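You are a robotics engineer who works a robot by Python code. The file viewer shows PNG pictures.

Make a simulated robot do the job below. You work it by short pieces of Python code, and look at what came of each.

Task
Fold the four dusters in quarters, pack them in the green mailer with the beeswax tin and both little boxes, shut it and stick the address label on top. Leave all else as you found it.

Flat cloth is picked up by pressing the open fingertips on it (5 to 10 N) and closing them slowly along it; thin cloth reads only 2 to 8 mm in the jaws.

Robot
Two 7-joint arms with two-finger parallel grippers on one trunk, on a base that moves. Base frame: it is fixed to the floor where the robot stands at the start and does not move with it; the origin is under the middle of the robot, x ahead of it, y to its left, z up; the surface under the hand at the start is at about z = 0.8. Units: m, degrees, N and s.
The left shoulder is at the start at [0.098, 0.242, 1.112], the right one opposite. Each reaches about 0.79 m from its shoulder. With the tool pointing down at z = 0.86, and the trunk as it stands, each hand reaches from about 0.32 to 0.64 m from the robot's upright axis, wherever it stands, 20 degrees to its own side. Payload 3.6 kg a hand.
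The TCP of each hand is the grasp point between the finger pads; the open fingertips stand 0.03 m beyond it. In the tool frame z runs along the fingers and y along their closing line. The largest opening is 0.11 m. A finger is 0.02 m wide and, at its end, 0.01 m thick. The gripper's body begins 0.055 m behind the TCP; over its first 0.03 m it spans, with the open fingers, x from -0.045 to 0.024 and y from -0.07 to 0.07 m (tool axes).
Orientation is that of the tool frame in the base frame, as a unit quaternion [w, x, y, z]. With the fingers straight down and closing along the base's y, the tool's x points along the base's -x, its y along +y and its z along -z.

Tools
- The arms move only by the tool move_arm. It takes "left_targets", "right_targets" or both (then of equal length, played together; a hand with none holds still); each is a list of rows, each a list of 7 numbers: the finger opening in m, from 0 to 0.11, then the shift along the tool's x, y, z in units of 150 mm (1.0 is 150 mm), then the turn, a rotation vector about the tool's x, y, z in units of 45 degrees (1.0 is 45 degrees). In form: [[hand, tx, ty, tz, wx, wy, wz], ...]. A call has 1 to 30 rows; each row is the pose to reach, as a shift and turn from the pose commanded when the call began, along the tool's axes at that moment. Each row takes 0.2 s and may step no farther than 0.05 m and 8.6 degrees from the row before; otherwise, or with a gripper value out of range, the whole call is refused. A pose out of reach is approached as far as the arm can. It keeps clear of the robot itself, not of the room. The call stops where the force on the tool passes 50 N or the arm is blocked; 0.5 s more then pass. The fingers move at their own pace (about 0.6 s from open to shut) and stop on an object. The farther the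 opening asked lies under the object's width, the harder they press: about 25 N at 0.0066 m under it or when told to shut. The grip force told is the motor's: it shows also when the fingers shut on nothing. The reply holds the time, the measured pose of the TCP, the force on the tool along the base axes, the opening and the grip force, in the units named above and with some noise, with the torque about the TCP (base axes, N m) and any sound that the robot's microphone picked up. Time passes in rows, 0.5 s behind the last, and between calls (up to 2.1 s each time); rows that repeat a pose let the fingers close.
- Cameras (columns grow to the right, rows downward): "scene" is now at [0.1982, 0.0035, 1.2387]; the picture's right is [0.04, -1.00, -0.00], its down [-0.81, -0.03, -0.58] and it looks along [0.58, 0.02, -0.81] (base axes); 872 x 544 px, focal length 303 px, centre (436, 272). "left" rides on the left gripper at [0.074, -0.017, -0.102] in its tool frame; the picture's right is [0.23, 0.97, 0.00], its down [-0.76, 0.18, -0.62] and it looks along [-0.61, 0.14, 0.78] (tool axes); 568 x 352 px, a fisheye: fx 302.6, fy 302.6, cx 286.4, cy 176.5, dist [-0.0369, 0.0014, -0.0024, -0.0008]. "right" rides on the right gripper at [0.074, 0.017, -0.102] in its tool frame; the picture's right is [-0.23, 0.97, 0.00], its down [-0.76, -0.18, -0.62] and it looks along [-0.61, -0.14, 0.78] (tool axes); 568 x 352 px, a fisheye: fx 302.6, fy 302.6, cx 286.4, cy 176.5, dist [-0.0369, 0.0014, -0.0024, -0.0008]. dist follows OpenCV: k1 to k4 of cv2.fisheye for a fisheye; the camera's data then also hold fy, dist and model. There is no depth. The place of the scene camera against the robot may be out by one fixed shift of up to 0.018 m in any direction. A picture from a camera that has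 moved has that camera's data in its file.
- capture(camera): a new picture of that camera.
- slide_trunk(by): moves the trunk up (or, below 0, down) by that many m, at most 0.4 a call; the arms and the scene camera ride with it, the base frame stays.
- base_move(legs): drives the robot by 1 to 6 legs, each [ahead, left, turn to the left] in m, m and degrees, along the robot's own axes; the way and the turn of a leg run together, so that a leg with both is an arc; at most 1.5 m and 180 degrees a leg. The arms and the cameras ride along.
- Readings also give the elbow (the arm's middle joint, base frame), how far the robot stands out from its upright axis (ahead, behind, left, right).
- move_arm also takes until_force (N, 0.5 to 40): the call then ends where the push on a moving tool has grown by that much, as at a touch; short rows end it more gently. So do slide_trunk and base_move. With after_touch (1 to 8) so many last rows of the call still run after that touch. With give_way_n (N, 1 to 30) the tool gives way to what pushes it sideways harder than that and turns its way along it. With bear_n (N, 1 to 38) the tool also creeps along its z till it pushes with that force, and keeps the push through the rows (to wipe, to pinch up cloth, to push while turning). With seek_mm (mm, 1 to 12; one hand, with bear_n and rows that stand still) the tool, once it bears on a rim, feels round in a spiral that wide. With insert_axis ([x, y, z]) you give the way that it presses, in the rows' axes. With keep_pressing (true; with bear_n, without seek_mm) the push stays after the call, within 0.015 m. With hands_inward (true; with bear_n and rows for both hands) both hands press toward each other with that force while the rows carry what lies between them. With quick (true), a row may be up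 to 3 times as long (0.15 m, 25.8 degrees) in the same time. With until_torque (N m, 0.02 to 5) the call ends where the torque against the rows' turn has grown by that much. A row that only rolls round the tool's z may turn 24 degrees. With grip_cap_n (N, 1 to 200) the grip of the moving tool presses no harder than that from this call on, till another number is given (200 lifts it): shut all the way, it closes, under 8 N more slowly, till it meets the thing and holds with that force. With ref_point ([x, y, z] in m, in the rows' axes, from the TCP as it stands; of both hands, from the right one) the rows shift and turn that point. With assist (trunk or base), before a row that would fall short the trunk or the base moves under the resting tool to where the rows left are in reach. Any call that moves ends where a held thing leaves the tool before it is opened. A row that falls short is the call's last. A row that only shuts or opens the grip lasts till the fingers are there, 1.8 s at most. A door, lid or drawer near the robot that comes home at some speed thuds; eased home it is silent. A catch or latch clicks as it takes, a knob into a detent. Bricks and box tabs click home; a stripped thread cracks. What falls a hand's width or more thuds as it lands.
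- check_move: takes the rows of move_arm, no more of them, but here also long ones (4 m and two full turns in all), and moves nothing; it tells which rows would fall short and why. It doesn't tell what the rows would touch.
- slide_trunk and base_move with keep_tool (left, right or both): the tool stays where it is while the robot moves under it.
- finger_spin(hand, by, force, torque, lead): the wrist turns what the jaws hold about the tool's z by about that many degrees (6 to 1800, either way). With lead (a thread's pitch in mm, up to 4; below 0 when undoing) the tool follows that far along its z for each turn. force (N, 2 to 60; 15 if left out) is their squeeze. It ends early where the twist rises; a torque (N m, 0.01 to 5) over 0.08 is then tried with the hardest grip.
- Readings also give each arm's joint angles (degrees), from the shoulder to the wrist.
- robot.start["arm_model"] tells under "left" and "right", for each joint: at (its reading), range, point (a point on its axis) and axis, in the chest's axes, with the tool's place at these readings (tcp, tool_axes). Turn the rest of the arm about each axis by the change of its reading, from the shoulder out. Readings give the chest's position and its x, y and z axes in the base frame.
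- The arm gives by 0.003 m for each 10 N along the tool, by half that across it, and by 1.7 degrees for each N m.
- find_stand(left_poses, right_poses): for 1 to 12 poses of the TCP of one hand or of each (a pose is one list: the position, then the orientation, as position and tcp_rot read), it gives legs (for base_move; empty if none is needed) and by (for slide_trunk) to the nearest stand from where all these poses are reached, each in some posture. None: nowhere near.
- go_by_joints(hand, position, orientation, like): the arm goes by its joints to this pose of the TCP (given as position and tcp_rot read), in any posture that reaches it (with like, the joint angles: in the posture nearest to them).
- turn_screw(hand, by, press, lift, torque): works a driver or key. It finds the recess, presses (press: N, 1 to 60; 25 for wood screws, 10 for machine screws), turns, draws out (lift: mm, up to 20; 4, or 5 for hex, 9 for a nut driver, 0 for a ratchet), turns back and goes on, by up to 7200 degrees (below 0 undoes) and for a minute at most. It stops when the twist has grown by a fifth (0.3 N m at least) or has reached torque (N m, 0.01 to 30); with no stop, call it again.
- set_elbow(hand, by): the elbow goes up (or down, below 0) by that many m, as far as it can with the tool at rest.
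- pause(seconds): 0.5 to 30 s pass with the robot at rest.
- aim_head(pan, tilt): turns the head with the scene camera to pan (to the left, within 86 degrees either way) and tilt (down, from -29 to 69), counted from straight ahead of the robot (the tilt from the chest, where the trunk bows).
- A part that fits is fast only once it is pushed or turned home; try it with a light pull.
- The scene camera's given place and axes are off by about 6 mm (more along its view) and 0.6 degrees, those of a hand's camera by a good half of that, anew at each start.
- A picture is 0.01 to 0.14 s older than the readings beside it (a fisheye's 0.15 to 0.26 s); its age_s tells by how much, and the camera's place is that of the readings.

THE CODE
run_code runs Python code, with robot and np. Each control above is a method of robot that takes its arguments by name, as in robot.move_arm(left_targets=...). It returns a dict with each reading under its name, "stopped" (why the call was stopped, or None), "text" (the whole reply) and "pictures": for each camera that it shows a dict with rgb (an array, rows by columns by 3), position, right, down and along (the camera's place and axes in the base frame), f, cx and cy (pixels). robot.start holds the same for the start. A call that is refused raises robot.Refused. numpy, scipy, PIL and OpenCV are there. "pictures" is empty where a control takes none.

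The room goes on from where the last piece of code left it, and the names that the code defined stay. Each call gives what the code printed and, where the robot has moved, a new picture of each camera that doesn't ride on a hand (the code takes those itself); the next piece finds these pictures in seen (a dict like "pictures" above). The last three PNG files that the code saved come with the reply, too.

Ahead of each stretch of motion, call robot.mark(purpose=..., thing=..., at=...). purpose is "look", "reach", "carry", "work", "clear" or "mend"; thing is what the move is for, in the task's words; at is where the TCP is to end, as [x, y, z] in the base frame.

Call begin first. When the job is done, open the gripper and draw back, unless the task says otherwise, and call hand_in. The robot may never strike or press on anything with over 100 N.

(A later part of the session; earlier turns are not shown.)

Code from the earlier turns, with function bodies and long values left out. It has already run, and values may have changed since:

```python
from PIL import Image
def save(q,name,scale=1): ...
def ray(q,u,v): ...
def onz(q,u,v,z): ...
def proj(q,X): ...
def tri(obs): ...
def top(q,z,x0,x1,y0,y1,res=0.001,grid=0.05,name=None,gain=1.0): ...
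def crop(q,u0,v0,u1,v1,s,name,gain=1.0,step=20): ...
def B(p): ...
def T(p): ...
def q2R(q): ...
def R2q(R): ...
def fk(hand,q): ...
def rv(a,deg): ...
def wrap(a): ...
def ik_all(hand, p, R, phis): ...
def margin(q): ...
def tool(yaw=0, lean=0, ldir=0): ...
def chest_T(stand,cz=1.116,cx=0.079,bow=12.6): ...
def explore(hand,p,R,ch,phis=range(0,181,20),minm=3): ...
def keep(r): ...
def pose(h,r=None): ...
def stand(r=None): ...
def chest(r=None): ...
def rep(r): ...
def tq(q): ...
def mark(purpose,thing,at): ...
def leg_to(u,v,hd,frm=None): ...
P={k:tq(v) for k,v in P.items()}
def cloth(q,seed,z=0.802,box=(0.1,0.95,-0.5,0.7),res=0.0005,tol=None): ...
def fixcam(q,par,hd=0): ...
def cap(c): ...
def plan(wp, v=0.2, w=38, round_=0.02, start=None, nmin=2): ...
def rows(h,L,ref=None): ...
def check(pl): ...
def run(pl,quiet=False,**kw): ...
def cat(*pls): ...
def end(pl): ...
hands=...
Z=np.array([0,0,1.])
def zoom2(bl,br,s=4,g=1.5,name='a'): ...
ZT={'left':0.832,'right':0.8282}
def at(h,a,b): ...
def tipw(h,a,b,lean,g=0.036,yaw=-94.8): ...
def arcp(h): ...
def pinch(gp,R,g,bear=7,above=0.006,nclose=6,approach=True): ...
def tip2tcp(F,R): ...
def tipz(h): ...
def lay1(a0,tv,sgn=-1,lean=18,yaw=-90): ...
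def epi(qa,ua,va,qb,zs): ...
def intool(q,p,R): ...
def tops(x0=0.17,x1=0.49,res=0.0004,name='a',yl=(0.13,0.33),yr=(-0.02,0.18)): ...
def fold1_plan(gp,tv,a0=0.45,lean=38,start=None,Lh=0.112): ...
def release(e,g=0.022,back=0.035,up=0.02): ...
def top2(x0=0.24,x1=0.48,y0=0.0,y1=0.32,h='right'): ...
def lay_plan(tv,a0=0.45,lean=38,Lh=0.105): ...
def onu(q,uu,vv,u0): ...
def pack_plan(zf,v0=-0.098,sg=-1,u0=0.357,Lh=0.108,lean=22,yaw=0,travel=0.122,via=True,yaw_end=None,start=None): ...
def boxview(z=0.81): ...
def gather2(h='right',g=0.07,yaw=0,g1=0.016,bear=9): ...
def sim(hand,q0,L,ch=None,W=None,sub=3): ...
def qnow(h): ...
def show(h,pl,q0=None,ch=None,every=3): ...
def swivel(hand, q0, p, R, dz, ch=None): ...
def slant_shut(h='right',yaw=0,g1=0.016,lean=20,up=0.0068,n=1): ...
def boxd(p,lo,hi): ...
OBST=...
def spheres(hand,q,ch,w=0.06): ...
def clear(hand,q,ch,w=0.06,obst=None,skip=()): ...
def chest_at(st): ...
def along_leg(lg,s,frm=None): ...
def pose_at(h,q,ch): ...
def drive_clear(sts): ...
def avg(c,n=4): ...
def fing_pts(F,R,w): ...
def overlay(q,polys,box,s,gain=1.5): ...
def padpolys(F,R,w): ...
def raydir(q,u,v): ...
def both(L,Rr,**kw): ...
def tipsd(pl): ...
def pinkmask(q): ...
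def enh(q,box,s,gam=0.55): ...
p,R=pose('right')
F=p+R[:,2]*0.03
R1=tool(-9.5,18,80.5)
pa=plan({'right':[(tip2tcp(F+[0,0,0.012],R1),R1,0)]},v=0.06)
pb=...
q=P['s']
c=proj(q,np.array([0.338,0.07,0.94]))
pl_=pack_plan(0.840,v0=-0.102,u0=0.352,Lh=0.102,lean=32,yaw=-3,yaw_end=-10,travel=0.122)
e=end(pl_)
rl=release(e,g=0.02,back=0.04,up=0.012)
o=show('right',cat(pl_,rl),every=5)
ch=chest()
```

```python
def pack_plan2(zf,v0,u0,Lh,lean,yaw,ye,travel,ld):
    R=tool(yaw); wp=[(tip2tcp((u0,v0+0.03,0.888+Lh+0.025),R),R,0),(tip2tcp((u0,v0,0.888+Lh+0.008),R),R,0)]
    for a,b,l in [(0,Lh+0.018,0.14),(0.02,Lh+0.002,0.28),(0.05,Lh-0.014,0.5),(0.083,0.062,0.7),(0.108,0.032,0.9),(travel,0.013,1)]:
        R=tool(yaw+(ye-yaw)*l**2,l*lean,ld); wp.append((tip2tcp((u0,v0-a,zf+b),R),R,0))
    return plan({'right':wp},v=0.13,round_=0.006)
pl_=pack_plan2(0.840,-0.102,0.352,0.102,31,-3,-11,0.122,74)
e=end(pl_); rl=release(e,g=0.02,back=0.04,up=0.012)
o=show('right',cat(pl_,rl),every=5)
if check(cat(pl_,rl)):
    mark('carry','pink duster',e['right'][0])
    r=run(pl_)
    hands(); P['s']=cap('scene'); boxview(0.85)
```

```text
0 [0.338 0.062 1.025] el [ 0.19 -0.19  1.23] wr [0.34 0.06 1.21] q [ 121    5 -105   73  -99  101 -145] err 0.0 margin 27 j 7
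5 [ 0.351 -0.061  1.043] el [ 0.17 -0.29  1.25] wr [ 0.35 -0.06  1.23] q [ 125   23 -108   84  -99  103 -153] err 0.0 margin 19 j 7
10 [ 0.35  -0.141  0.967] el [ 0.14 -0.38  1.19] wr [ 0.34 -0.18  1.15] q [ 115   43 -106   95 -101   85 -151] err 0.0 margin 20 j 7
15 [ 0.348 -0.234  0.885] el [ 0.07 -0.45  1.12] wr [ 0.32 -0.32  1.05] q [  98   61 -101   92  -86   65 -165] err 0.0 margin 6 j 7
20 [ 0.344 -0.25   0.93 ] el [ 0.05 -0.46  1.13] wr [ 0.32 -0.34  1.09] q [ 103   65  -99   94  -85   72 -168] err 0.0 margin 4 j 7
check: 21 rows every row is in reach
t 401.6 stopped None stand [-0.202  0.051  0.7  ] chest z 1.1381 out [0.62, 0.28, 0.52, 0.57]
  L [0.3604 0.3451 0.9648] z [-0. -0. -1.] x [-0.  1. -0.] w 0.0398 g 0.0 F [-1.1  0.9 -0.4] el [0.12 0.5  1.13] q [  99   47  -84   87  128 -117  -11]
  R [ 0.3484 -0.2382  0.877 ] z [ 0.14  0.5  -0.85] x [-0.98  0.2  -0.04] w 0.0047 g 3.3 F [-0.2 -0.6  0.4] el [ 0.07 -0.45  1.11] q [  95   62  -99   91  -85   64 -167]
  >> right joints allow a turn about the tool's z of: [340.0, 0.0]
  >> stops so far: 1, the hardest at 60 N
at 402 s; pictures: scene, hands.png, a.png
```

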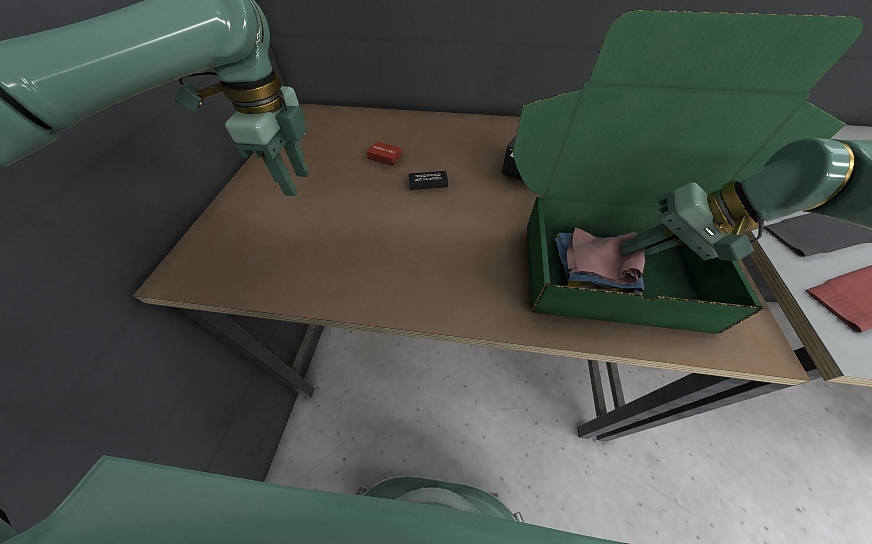

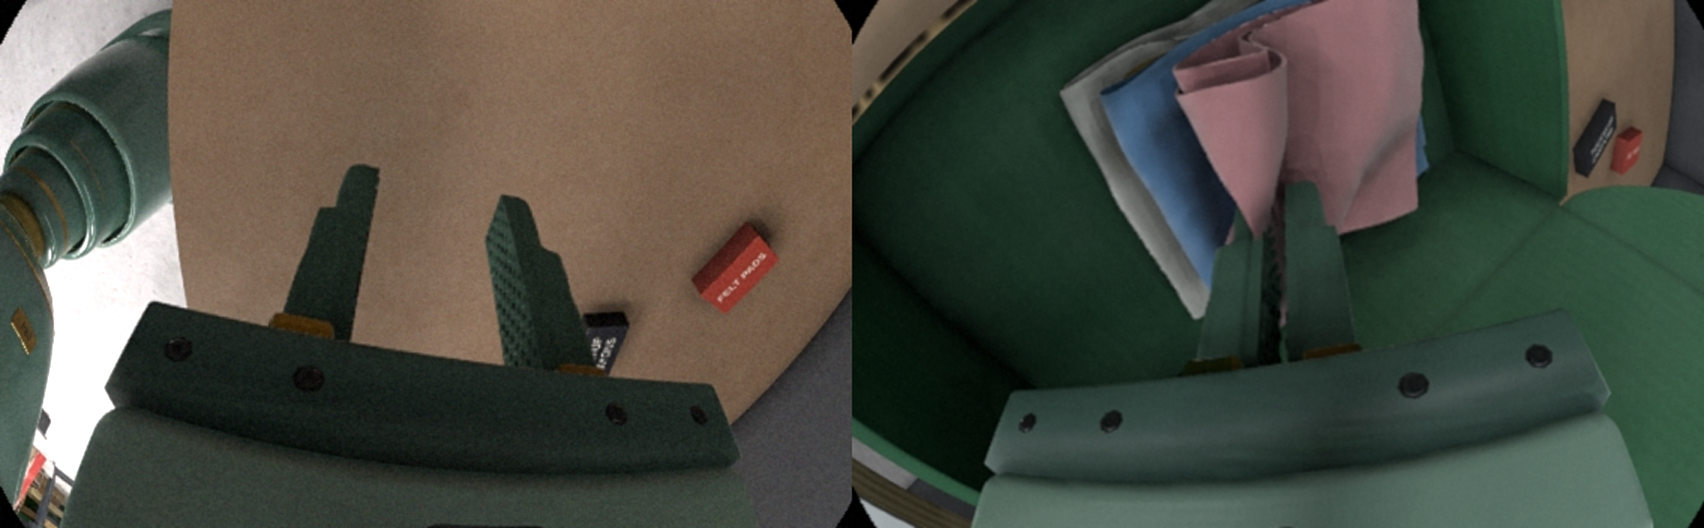

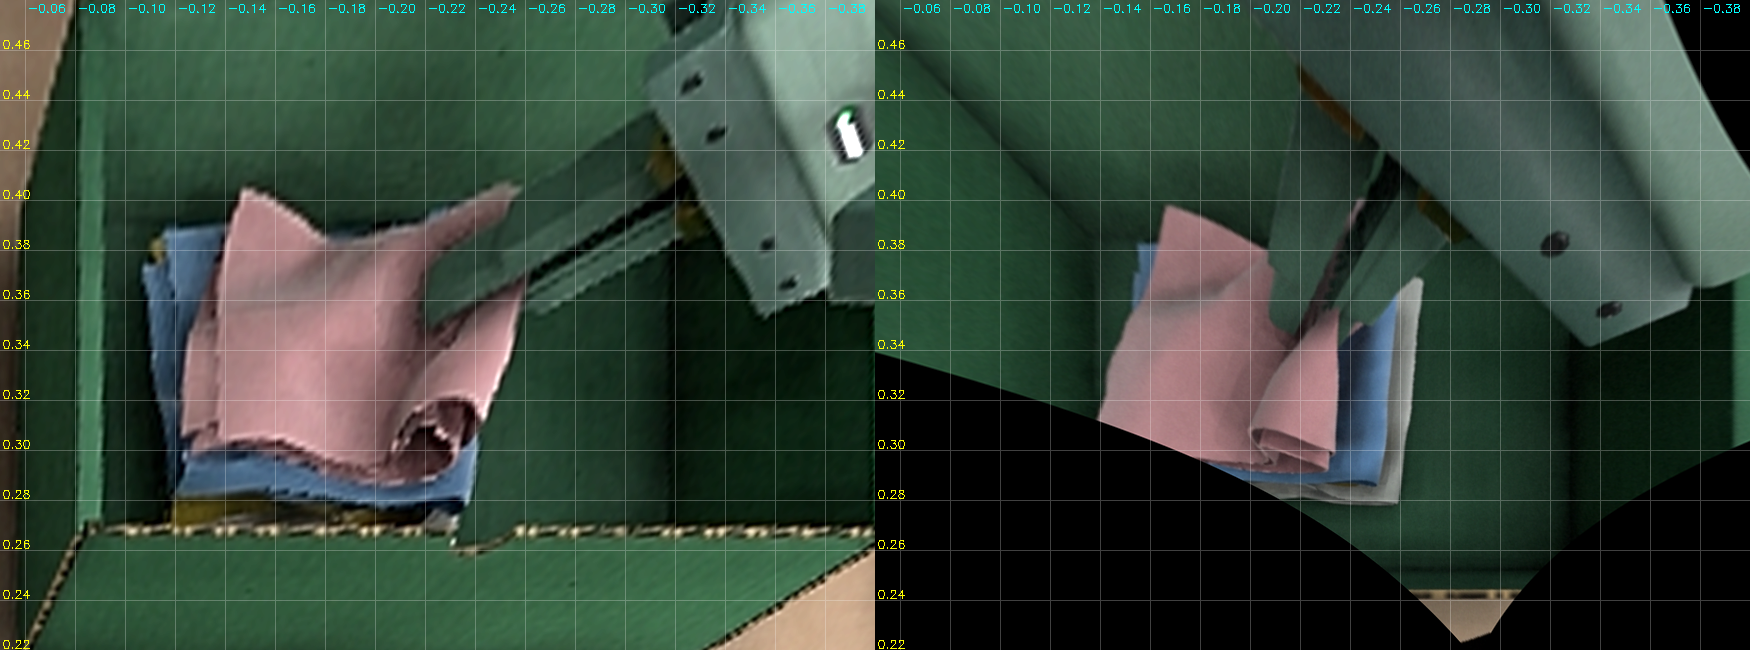

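```python
pl1=rl
pl2=plan({'right':[((0.33,-0.235,0.975),tool(-22,14,80),0.04),((0.31,-0.12,1.02),tool(-50),0.06),((0.30,-0.02,1.02),tool(-65),0.07)]},v=0.22,start=end(pl1))
o=sim('right',qnow('right'),cat(pl1,pl2)['right']); qR1=o[-1][0]; print(np.round(qR1))
for st in [(-0.06,0.05,0),(-0.03,0.08,0),(-0.03,0.10,0),(-0.05,0.10,10),(-0.02,0.10,8),(-0.06,0.08,12),(0.0,0.12,0)]:
    ch=chest_at(st); lg=leg_to(*st)
    dc=min(clear('right',qR1,chest_at(along_leg(lg,s))) for s in np.linspace(0,1,9)); dl=min(clear('left',qnow('left'),chest_at(along_leg(lg,s))) for s in np.linspace(0,1,9))
    p0,R0_=pose_at('right',qR1,ch); print(st,'drive',dc,dl,np.round(p0,2))
    for lean,ld in [(0,0),(12,103),(-12,103)]:
        Rg=tool(-77,lean,ld); pg=tip2tcp((0.562,0.155,0.806),Rg)
        pl=plan({'right':[((max(p0[0],0.42),max(p0[1],0.14),1.02),None,0.07),(pg+Z*0.10,Rg,0.07),(pg,Rg,0.07)]},start={'right':(p0,R0_,0.07)},v=0.3)
        o=sim('right',qR1,pl['right'],ch); print('    R',lean,min(clear('right',x[0],ch) for x in o),round(max(x[2] for x in o),3),np.round(o[-1][0]).astype(int))
    p0,R0_=pose_at('left',qnow('left'),ch); Rg=tool(-107); pg=tip2tcp((0.655,0.282,0.808),Rg)
    pl=plan({'left':[(pg+Z*0.08,Rg,0.07),(pg,Rg,0.07)]},start={'left':(p0,R0_,0.07)},v=0.3)
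    o=sim('left',qnow('left'),pl['left'],ch); print('    L',min(clear('left',x[0],ch) for x in o),round(max(x[2] for x in o),3),np.round(o[-1][0]).astype(int))
```

```text
[ 118.   23.  -99.   95. -108.  105.  -77.]
(-0.06, 0.05, 0) drive (-0.011, 'flaps', 'finger') (0.07, 'wallL', 'upper') [ 0.44 -0.03  1.02]
    R 0 (0.002, 'lid', 'fore') 0.075 [  98  -29 -106   11 -108  102  -97]
    R 12 (0.002, 'flaps', 'fore') 0.07 [  97  -25  -98   10 -103   97 -100]
    R -12 (0.002, 'lid', 'fore') 0.07 [  97  -32 -114   11 -113  105  -93]
    L (0.088, 'wallL', 'upper') 0.056 [  95    5  -78   12  110 -104  -67]
(-0.03, 0.08, 0) drive (-0.01, 'flaps', 'finger') (0.045, 'wallL', 'upper') [0.47 0.   1.02]
    R 0 (-0.01, 'flaps', 'finger') 0.0 [  91  -24 -105   17 -110   94  -90]
    R 12 (-0.047, 'flaps', 'fore') 0.0 [  91  -11  -97   35 -107   86  -84]
    R -12 (-0.01, 'flaps', 'finger') 0.038 [  94  -32 -115    9 -113  105  -94]
    L (0.058, 'wallL', 'upper') 0.0 [ 90   2 -79  11 107 -97 -68]
(-0.03, 0.1, 0) drive (-0.01, 'flaps', 'finger') (0.025, 'wallL', 'upper') [0.47 0.02 1.02]
    R 0 (-0.021, 'flaps', 'fore') 0.0 [  94  -15 -104   33 -111   92  -82]
    R 12 (-0.05, 'flaps', 'fore') 0.0 [  91   -6  -97   42 -107   86  -82]
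    R -12 (0.001, 'lid', 'fore') 0.009 [  92  -29 -114   13 -114  101  -91]
    L (0.039, 'wallL', 'upper') 0.002 [ 90   1 -80  13 107 -98 -65]
(-0.05, 0.1, 10) drive (0.008, 'lid', 'fore') (-0.025, 'wallL', 'upper') [0.46 0.11 1.02]
    R 0 (-0.035, 'flaps', 'fore') 0.0 [  95    5 -103   52 -113   90  -72]
    R 12 (-0.045, 'flaps', 'fore') 0.0 [  92   12  -96   57 -108   83  -74]
    R -12 (-0.007, 'flaps', 'fore') 0.0 [  97   -5 -111   43 -116   98  -74]
    L (-0.014, 'wallL', 'upper') 0.063 [ 91 -11 -79  11 105 -98 -65]
(-0.02, 0.1, 8) drive (0.0, 'lid', 'fore') (-0.016, 'wallL', 'upper') [0.49 0.09 1.02]
    R 0 (-0.041, 'lid', 'fore') 0.0 [  96    5 -103   60 -115   90  -66]
    R 12 (-0.05, 'lid', 'fore') 0.0 [  92   13  -96   65 -110   83  -67]
    R -12 (-0.026, 'lid', 'upper') 0.0 [  98   -5 -111   52 -117   97  -68]
    L (-0.004, 'wallL', 'upper') 0.034 [  92   -9  -81   11  109 -100  -64]
(-0.06, 0.08, 12) drive (0.011, 'lid', 'fore') (-0.013, 'wallL', 'upper') [0.45 0.11 1.02]
    R 0 (-0.036, 'flaps', 'fore') 0.0 [  95    3 -103   47 -112   91  -74]
    R 12 (-0.046, 'flaps', 'fore') 0.0 [  92   11  -96   53 -108   84  -75]
    R -12 (-0.001, 'lid', 'fore') 0.0 [  96   -8 -111   34 -115   98  -78]
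    L (-0.002, 'wallL', 'upper') 0.115 [  98   -9  -79    9  112 -107  -61]
(0.0, 0.12, 0) drive (-0.001, 'lid', 'fore') (0.005, 'wallL', 'upper') [0.5  0.04 1.02]
    R 0 (-0.033, 'flaps', 'fore') 0.0 [  95   -4 -104   56 -114   90  -69]
    R 12 (-0.047, 'lid', 'fore') 0.0 [  92    4  -97   61 -110   84  -71]
    R -12 (-0.014, 'flaps', 'fore') 0.0 [  97  -13 -112   48 -117   97  -71]
    L (0.018, 'wallL', 'upper') 0.0 [  87   13  -80   44  108 -102  -45]
at 402 s; pictures: none, as the robot has not moved
```

```python
S1=(-0.06,0.075,-13); S2=(-0.11,-0.46,22)
pl2=plan({'right':[((0.325,-0.255,0.975),tool(-22,14,80),0.04),((0.235,-0.26,1.02),tool(-40),0.06)]},v=0.22,start=end(rl))
o=sim('right',qnow('right'),cat(rl,pl2)['right']); qR1=o[-1][0]; print(np.round(qR1))
def legs_clear(sts,qs,frm=None,skipw=False):
    frm=stand() if frm is None else np.array(frm); legs=[]; res={h:(9,) for h in qs}
    for st in sts:
        lg=leg_to(*st,frm=frm); legs.append(lg)
        for h,q in qs.items():
            res[h]=min(res[h],min(clear(h,q,chest_at(along_leg(lg,s,frm)))+(round(s,2),) for s in np.linspace(0,1,21)))
        frm=np.array(st)
    return legs,res
print(legs_clear([S1],{'right':qR1,'left':qnow('left')}))
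ch=chest_at(S1); p0,R0_=pose_at('left',qnow('left'),ch); print(p0)
Rk=tool(-77); Rr2=tool(-107)
pl=plan({'left':[((0.56,0.16,0.89),Rk,0.07),((0.562,0.155,0.836),Rk,0.07),((0.562,0.155,0.89),Rk,0.07),((0.655,0.282,0.89),Rr2,0.07),((0.655,0.282,0.838),Rr2,0.07),((0.64,0.282,0.92),Rr2,0.07),((0.47,0.25,1.0),tool(-75),0.07)]},start={'left':(p0,R0_,0.07)},v=0.3)
o=show('left',pl,ch=ch,every=2); print(min(clear('left',x[0],ch) for x in o)); qL1=o[-1][0]
for sts in [[S2],[(-0.14,-0.15,5),S2],[(-0.17,-0.17,5),S2]]:
    print(legs_clear(sts,{'right':qR1,'left':qL1},frm=S1)[1])
print(pose_at('left',qL1,chest_at(S2))[0],pose_at('right',qR1,chest_at(S2))[0])
```

```text
[ 128.   67. -107.  119. -114.  112. -126.]
([[0.138506022060135, 0.03918824139806117, -13.7]], {'right': (0.065, 'lid', 'body', np.float64(1.0)), 'left': (0.07, 'wallL', 'upper', np.float64(0.0))})
[0.5549 0.2276 0.965 ]
0 [0.555 0.221 0.958] el [0.36 0.44 1.13] wr [0.56 0.22 1.15] q [  99   46  -84   87  127 -115   -9] err 0.0 margin 37 j 5
2 [0.558 0.186 0.919] el [0.37 0.41 1.11] wr [0.56 0.19 1.11] q [  96   41  -87   84  121 -109    4] err 0.0 margin 42 j 5
4 [0.561 0.157 0.859] el [0.38 0.38 1.08] wr [0.56 0.16 1.05] q [  90   35  -88   78  113 -101   11] err 0.0 margin 50 j 5
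6 [0.578 0.177 0.89 ] el [0.38 0.39 1.1 ] wr [0.58 0.18 1.08] q [  93   37  -87   76  117 -105    4] err 0.0 margin 46 j 5
8 [0.623 0.238 0.89 ] el [0.38 0.39 1.09] wr [0.62 0.24 1.08] q [  91   37  -82   63  116 -107  -24] err 0.0 margin 47 j 5
10 [0.655 0.282 0.861] el [0.38 0.37 1.08] wr [0.65 0.28 1.05] q [  88   34  -78   46  112 -103  -50] err 0.0 margin 43 j 4
12 [0.631 0.28  0.921] el [0.37 0.41 1.11] wr [0.63 0.28 1.11] q [  93   41  -80   61  119 -112  -37] err 0.0 margin 45 j 5
14 [0.556 0.266 0.959] el [0.35 0.46 1.13] wr [0.56 0.27 1.15] q [ 100   52  -85   88  127 -115   -4] err 0.0 margin 37 j 5
16 [0.483 0.252 0.994] el [0.32 0.49 1.16] wr [0.48 0.25 1.18] q [ 108   59  -90  107  134 -117   24] err 0.0 margin 29 j 5
17 [0.47 0.25 1.  ] el [0.32 0.5  1.16] wr [0.47 0.25 1.19] q [ 110   59  -90  110  136 -117   28] err 0.0 margin 28 j 5
(0.08, 'wallL', 'upper')
{'right': (0.032, 'flaps', 'body', np.float64(0.6)), 'left': (0.08, 'wallL', 'upper', np.float64(0.0))}
{'right': (0.027, 'flaps', 'body', np.float64(0.4)), 'left': (0.08, 'wallL', 'upper', np.float64(0.0))}
{'right': (0.045, 'flaps', 'body', np.float64(0.45)), 'left': (0.08, 'wallL', 'upper', np.float64(0.0))}
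[ 0.2237 -0.0127  1.    ] [ 0.4097 -0.5911  1.02  ]
at 402 s; pictures: none, as the robot has not moved
```

```python
pl_=cat(rl,pl2)
if check(pl_):
    mark('clear','pink duster',(0.235,-0.26,1.02)); r=run(pl_)
    hands(); P['s']=cap('scene'); boxview(0.85)
```

```text
check: 12 rows every row is in reach
t 404.4 stopped None stand [-0.201  0.051  0.7  ] chest z 1.1381 out [0.62, 0.28, 0.52, 0.59]
  L [0.3604 0.345  0.9648] z [-0. -0. -1.] x [-0.  1. -0.] w 0.0398 g 0.0 F [-1.1  0.7 -0.4] el [0.12 0.5  1.13] q [  99   47  -84   87  128 -117  -11]
  R [ 0.2352 -0.2602  1.02  ] z [ 0. -0. -1.] x [-0.76  0.65 -0.  ] w 0.0598 g 0.1 F [-0.3 -0.4  0.4] el [ 0.03 -0.47  1.19] q [ 127   67 -105  119 -115  113 -126]
  >> right joints allow a turn about the tool's z of: [330.0, -50.0]
  >> stops so far: 1, the hardest at 60 N
at 404 s; pictures: scene, hands.png, a.png
```

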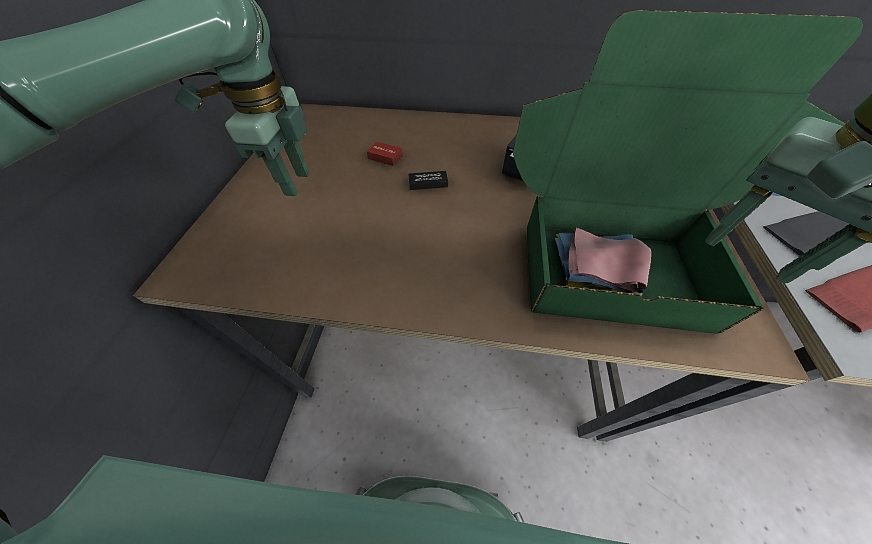

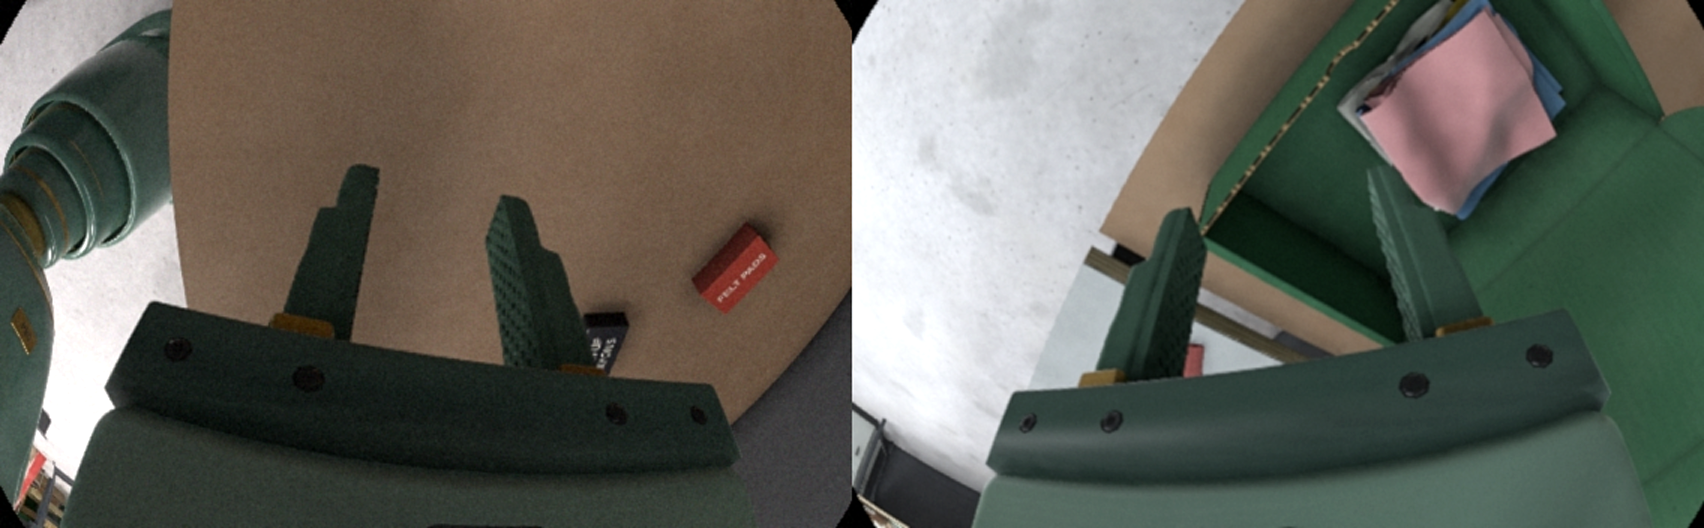

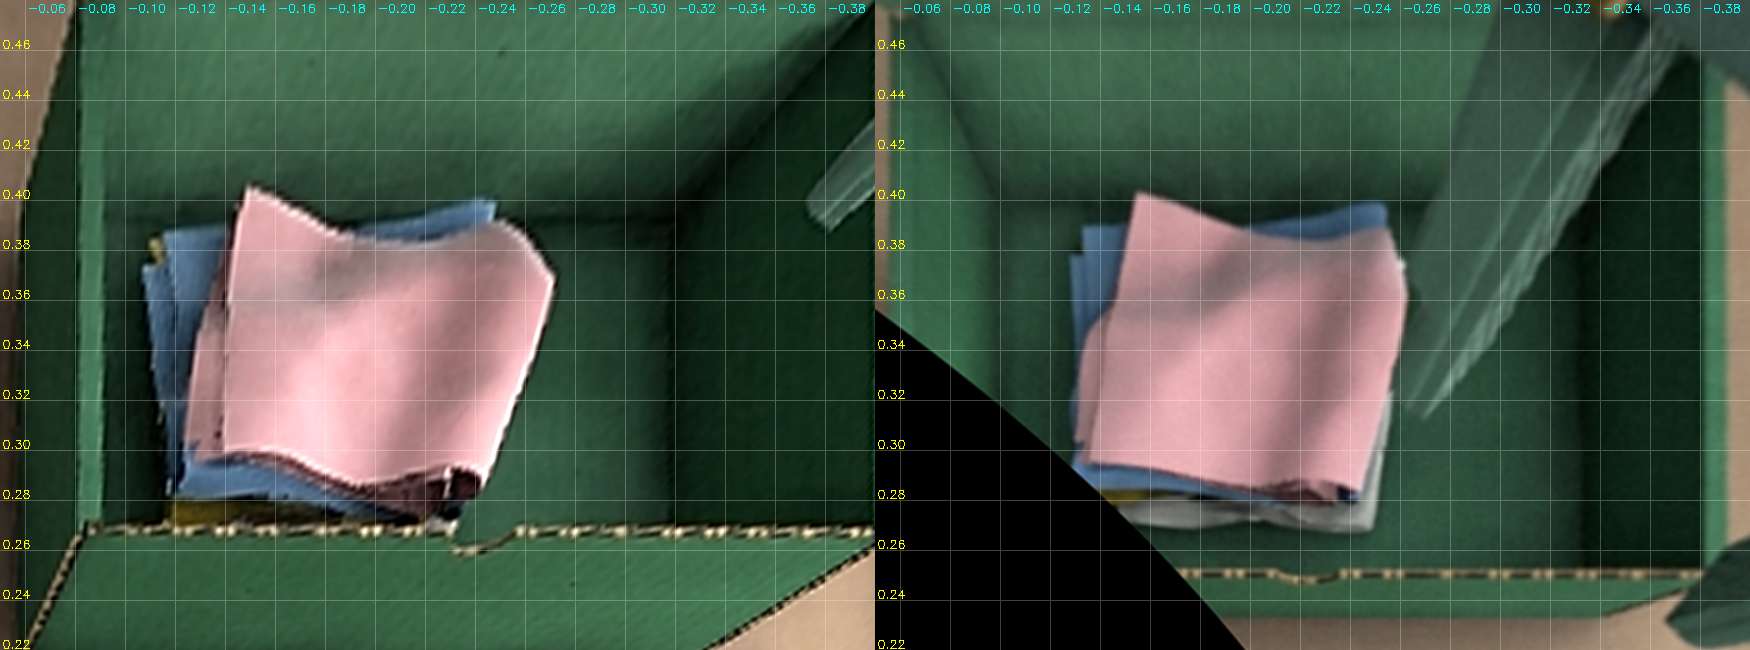

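```python
Bx0=avg('scene',3); BxL0=avg('left',3)
mark('reach','black box',(0.555,0.228,0.965))
r=rep(robot.base_move(legs=[leg_to(*S1)]))
hands(); P['s']=avg('scene',3); P['left']=avg('left',4); Bx1=P['s']; BxL1=P['left']
a_=top(Bx1,0.825,0.50,0.72,0.08,0.36,res=0.00035,grid=0.02,gain=1.6); b_=top(BxL1,0.825,0.50,0.72,0.08,0.36,res=0.00035,grid=0.02,gain=1.6)
Image.fromarray(np.concatenate([a_,b_],1)).save('a.png')
```

```text
t 406.9 stopped None stand [ -0.06   0.07 -13.  ] chest z 1.1382 out [0.62, 0.31, 0.52, 0.59]
  L [0.5532 0.2292 0.9652] z [-0. -0. -1.] x [ 0.23  0.97 -0.  ] w 0.0398 g 0.1 F [-0.9  0.9 -0.5] el [0.36 0.44 1.13] q [  99   47  -84   87  128 -117  -11]
  R [ 0.2891 -0.3297  1.0199] z [ 0.  0. -1.] x [-0.59  0.81  0.  ] w 0.0598 g 0.1 F [-0.4  0.   0.2] el [ 0.04 -0.48  1.19] q [ 127   67 -105  119 -115  113 -126]
  >> stops so far: 1, the hardest at 60 N
at 407 s; pictures: scene, hands.png, a.png
```

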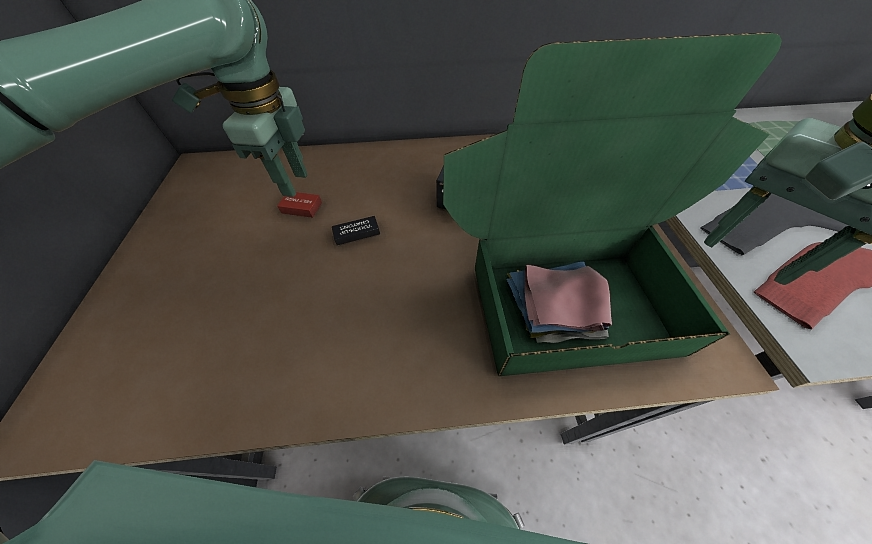

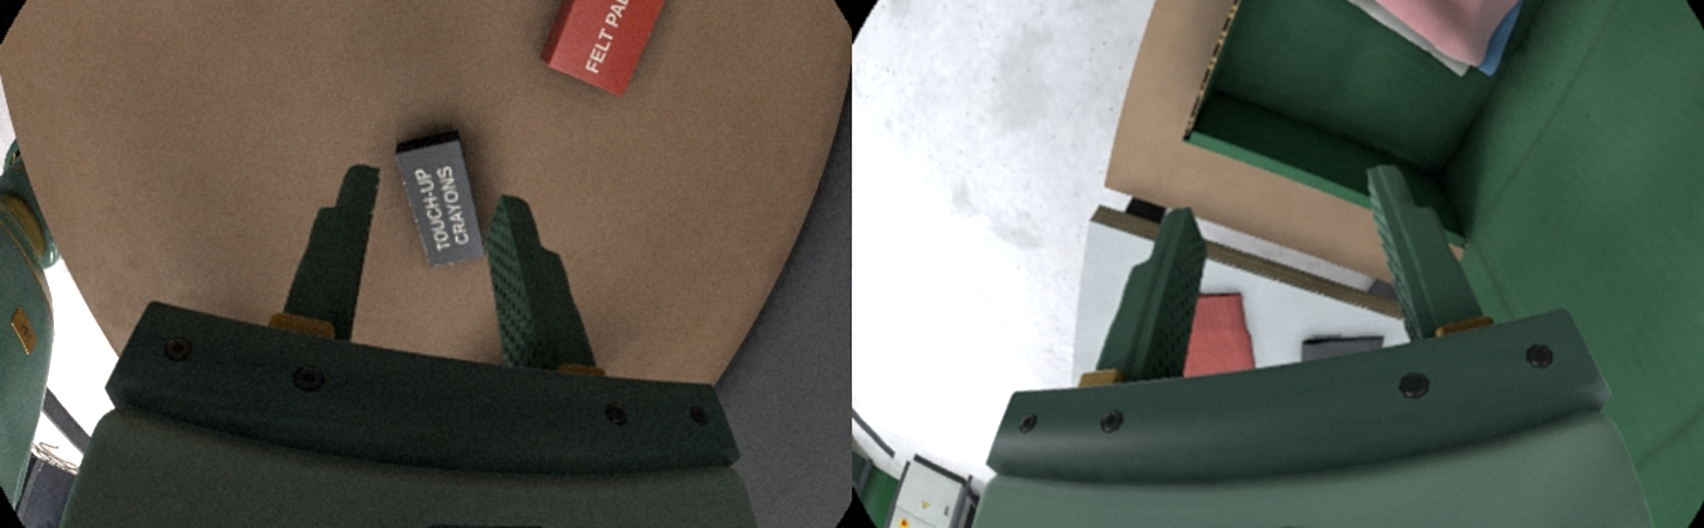

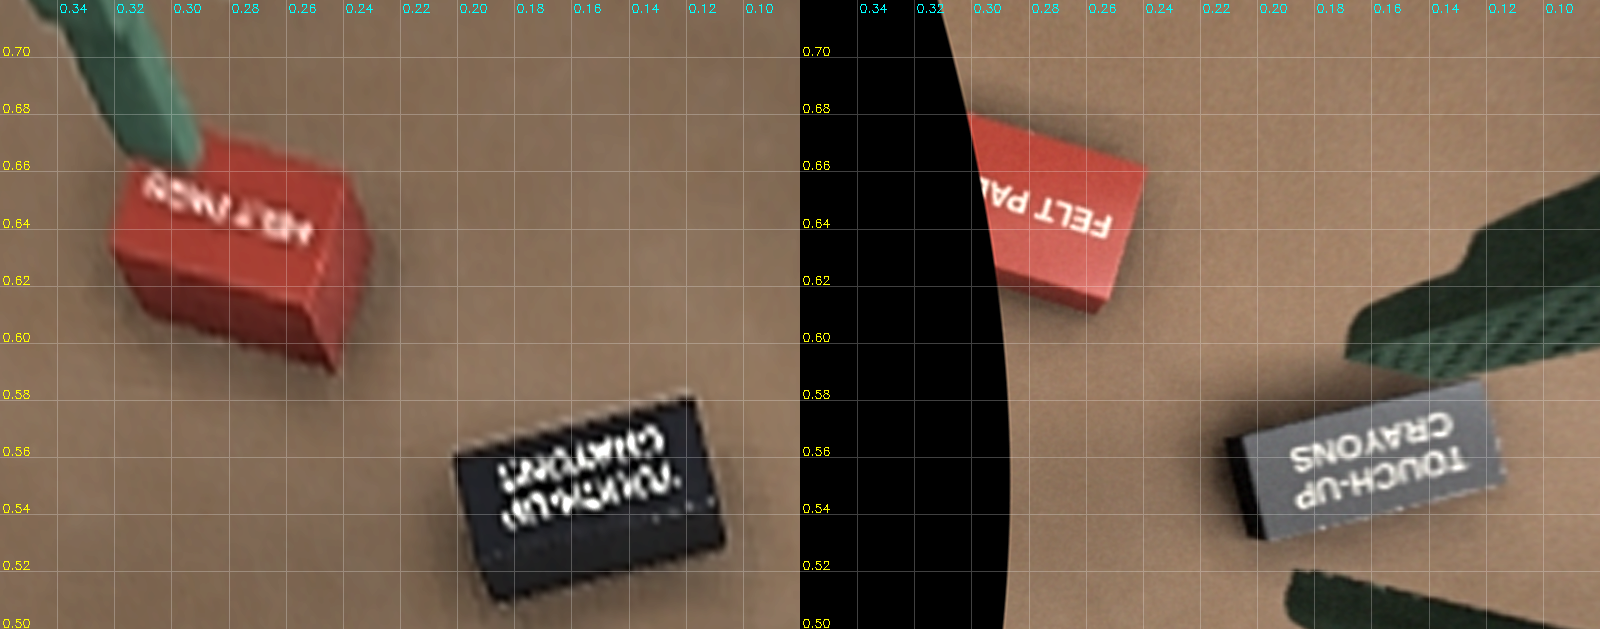

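```python
Rk=tool(-76.5); gk=np.array([0.5585,0.157,ZT['left']+0.005])
pl=plan({'left':[(gk+[0,0.004,0.055],Rk,0.065),(gk,Rk,0.065)]},v=0.16,round_=0.012)
pl['left']+=[(gk,Rk,0.0)]
if check(pl):
    mark('reach','black box',gk); r=run(pl,grip_cap_n=15)
    hands()
```

```text
check: 8 rows every row is in reach
t 410.0 stopped None stand [ -0.061   0.07  -13.   ] chest z 1.1381 out [0.64, 0.31, 0.46, 0.59]
  L [0.5583 0.1569 0.8364] z [-0.  0. -1.] x [-0.23  0.97  0.  ] w 0.0393 g 10.7 F [-0.4  0.6 -0.4] el [0.38 0.38 1.07] q [ 88  34 -88  77 110 -99  10]
  R [ 0.2895 -0.3296  1.0196] z [ 0.  0. -1.] x [-0.59  0.8   0.  ] w 0.0598 g 0.1 F [-0.3 -0.2  0.4] el [ 0.04 -0.48  1.19] q [ 127   67 -105  119 -115  113 -126]
  >> left joints allow a turn about the tool's z of: [180.0, -170.0]
  >> stops so far: 1, the hardest at 60 N
at 410 s; pictures: scene, hands.png
```

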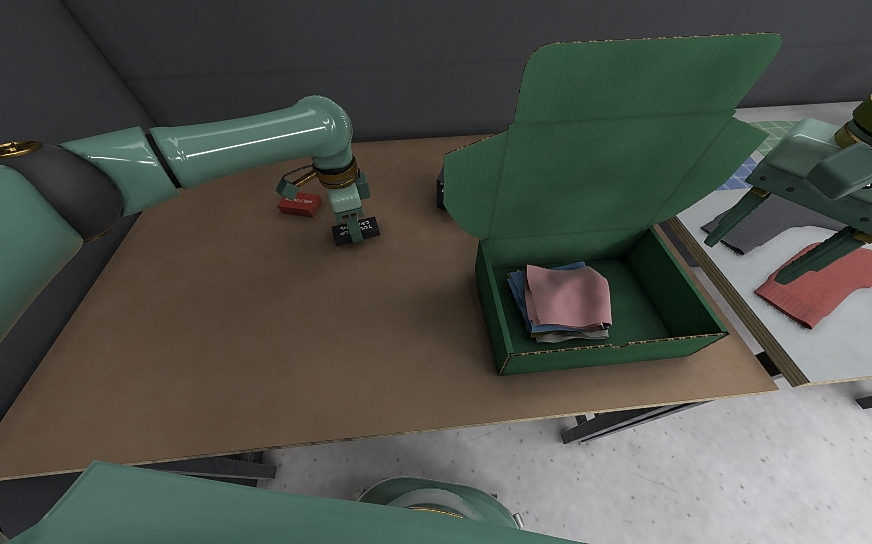

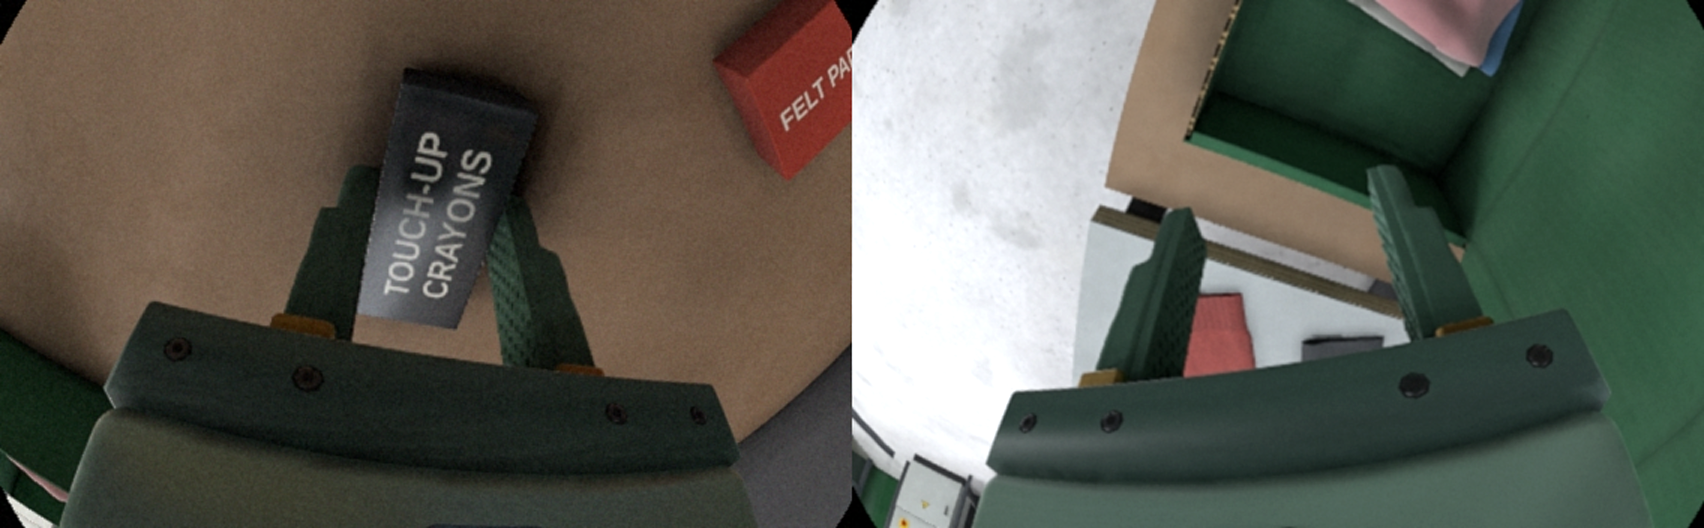

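```python
qL=P['left']
a1=tri([(BxL1,364.5,40),(qL,525,119.5)]); a2=tri([(qL,497,52),(Bx0,367,152)]); print(a1,a2)
zt_=a1[0][2]
c1=onz(qL,525,119.5,zt_); c2=onz(qL,497,52,zt_); c3=onz(BxL1,414,63,zt_); print(c1,c2,c3,(c2+c3)/2,np.degrees(np.arctan2(*(c2-c1)[:2])))
print(onz(qL,477.5,41,0.802))
```

```text
(array([0.6123, 0.2472, 0.8545]), [0.0149, 0.0149]) (array([0.5385, 0.2539, 0.8977]), [0.0245, 0.0245])
[0.6219 0.2341 0.8545] [0.589  0.2438 0.8545] [0.6479 0.2477 0.8545] [0.6185 0.2457 0.8545] -73.62840630589551
[0.617 0.252 0.802]
at 410 s; pictures: none, as the robot has not moved
```

```python
a1=tri([(BxL1,364.5,40),(qL,497,52)]); a2=tri([(BxL1,414,63),(qL,525,119.5)]); print(a1,a2)
zt_=(a1[0][2]+a2[0][2])/2
sh=a2[0]-a1[0]; ang=np.degrees(np.arctan2(sh[1],sh[0])); print(zt_,np.linalg.norm(sh),ang)
lv=np.array([-np.sin(np.radians(ang)),np.cos(np.radians(ang)),0]); cr=(a1[0]+a2[0])/2+lv*0.036; print(cr)
```

```text
(array([0.6169, 0.253 , 0.819 ]), [0.0014, 0.0014]) (array([0.6637, 0.2381, 0.8202]), [0.0, 0.0])
0.8196026805174952 0.04916295562485121 -17.617524563089155
[0.6512 0.2799 0.8196]
at 410 s; pictures: none, as the robot has not moved
```

```python
Rr2=tool(-107.3); p0=pose('left')[0]; gr_=np.array([0.650,0.2805,p0[2]])
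pl=plan({'left':[(p0+[0.004,0.005,0.04],Rk,0),(gr_+[-0.004,-0.005,0.046],Rr2,0),(gr_+Z*0.032,Rr2,0)]},v=0.16,round_=0.01)
mark('carry','black box',gr_+Z*0.024)
r=run(pl,quiet=True)
r=run(plan({'left':[(gr_+Z*0.014,Rr2,0)]},v=0.025),until_force=3)
hands()
```

```text
t 414.2 stopped stopped in row 5 (left hand): the force on the tool changed by as much as was asked; the commanded pose now lies on the row's line, as far along as the tool got stand [ -0.061   0.07  -13.   ] chest z 1.1381 out [0.7, 0.31, 0.46, 0.59]
  L [0.6501 0.2797 0.8579] z [ 0.   -0.01 -1.  ] x [ 0.3   0.95 -0.01] w 0.0393 g 15.0 F [ 0.   0.  -0.4] el [0.38 0.38 1.07] q [  87   34  -76   47  110 -104  -50]
  R [ 0.2895 -0.3296  1.0196] z [ 0.  0. -1.] x [-0.59  0.8   0.  ] w 0.0598 g 0.0 F [-0.4 -0.3 -0.1] el [ 0.04 -0.48  1.19] q [ 127   67 -105  119 -115  113 -126]
  >> left joints allow a turn about the tool's z of: [120.0, -230.0]
  >> stops so far: 1, the hardest at 60 N
  >> stopped in row 5 (left hand): the force on the tool changed by as much as was asked; the commanded pose now lies on the row's line, as far along as the tool got
at 414 s; pictures: scene, hands.png
```

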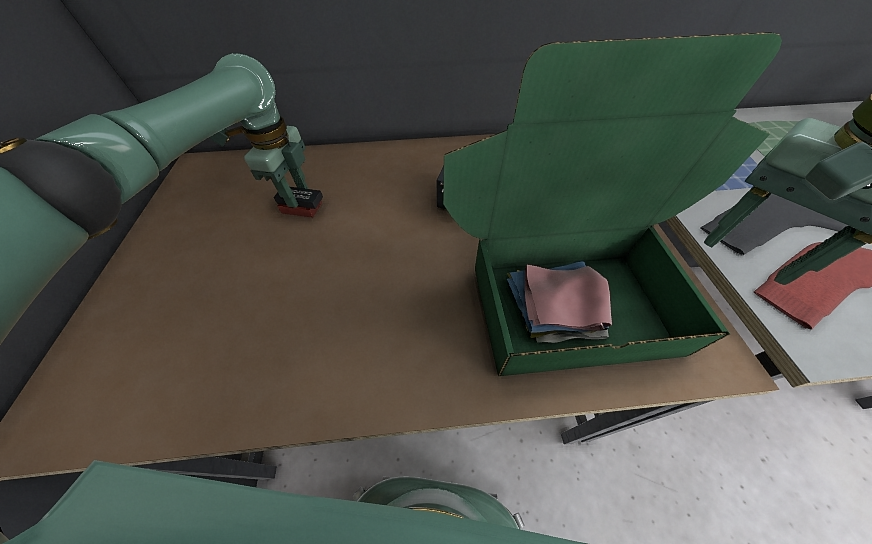

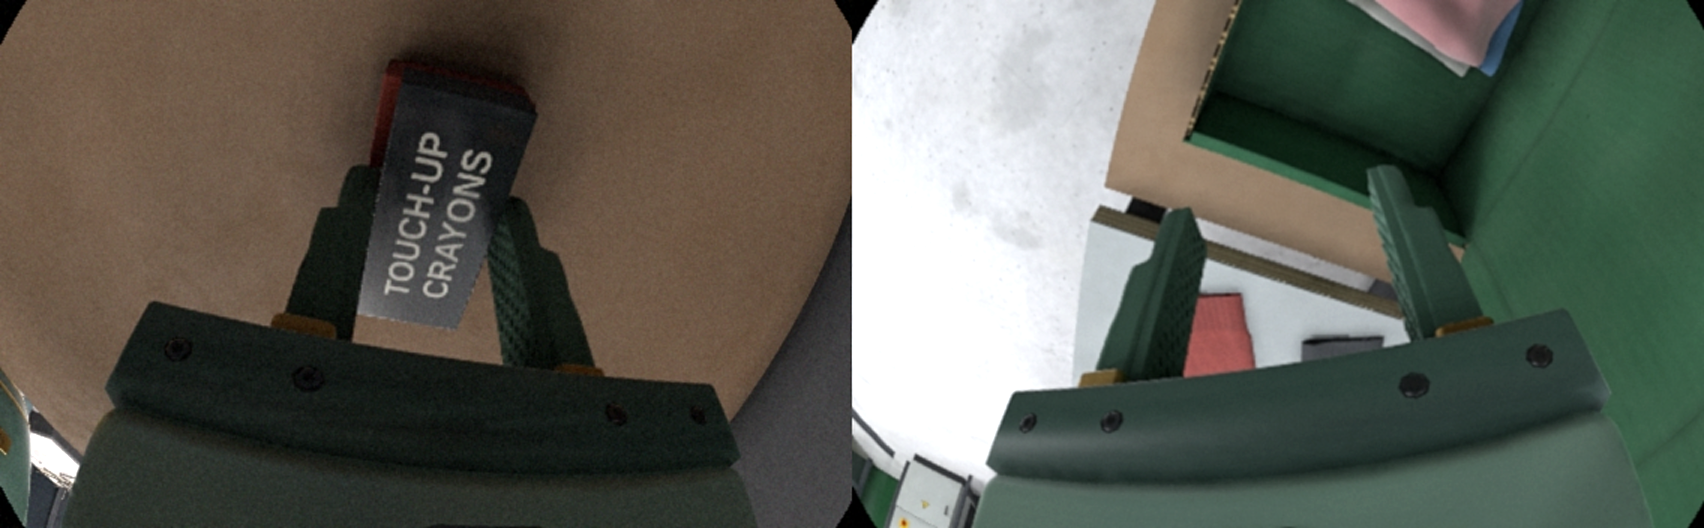

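```python
p0=pose('left')[0]; g2_=np.array([p0[0]-0.0005,p0[1]+0.0005,ZT['left']+0.0035])
pl={'left':[(p0,Rr2,0.064)]+plan({'left':[(g2_,Rr2,0.064)]},v=0.06,start={'left':(p0,Rr2,0.064)})['left']+[(g2_,Rr2,0.0)]}
mark('reach','red box',g2_); r=run(pl,grip_cap_n=15)
if 0.043<r['left_width']<0.052:
    pl=plan({'left':[(g2_+[-0.004,0,0.05],Rr2,0),((0.58,0.27,0.95),tool(-92),0),((0.48,0.25,0.99),tool(-75),0)]},v=0.18,round_=0.03)
    mark('carry','both little boxes',(0.48,0.25,0.99)); r=run(pl)
hands()
```

```text
t 416.7 stopped None stand [ -0.061   0.07  -13.   ] chest z 1.1381 out [0.7, 0.31, 0.46, 0.59]
  L [0.6501 0.2802 0.8358] z [-0.    0.01 -1.  ] x [0.29 0.96 0.01] w 0.0486 g 13.3 F [-0.6  0.2  1.4] el [0.38 0.37 1.06] q [  85   32  -76   44  108 -101  -52]
  R [ 0.2893 -0.3296  1.0197] z [ 0.  0. -1.] x [-0.59  0.8   0.  ] w 0.0598 g 0.0 F [0.1 0.1 0.2] el [ 0.04 -0.48  1.19] q [ 127   67 -105  119 -115  113 -126]
  >> left joints allow a turn about the tool's z of: [120.0, -230.0]
  >> stops so far: 1, the hardest at 60 N
t 418.8 stopped None stand [ -0.061   0.07  -13.   ] chest z 1.1381 out [0.54, 0.31, 0.56, 0.59]
  L [0.4798 0.2512 0.9894] z [-0.   -0.01 -1.  ] x [-0.26  0.97 -0.01] w 0.0486 g 13.9 F [ 0.4 -0.4 -0.4] el [0.32 0.49 1.15] q [ 105   59  -86  108  134 -118   27]
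  R [ 0.2895 -0.3295  1.0196] z [-0. -0. -1.] x [-0.59  0.8  -0.  ] w 0.0598 g 0.1 F [-0.  -0.4  0.2] el [ 0.04 -0.48  1.19] q [ 127   67 -105  119 -115  113 -126]
  >> left joints allow a turn about the tool's z of: [230.0, -170.0]
  >> stops so far: 1, the hardest at 60 N
at 419 s; pictures: scene, hands.png
```

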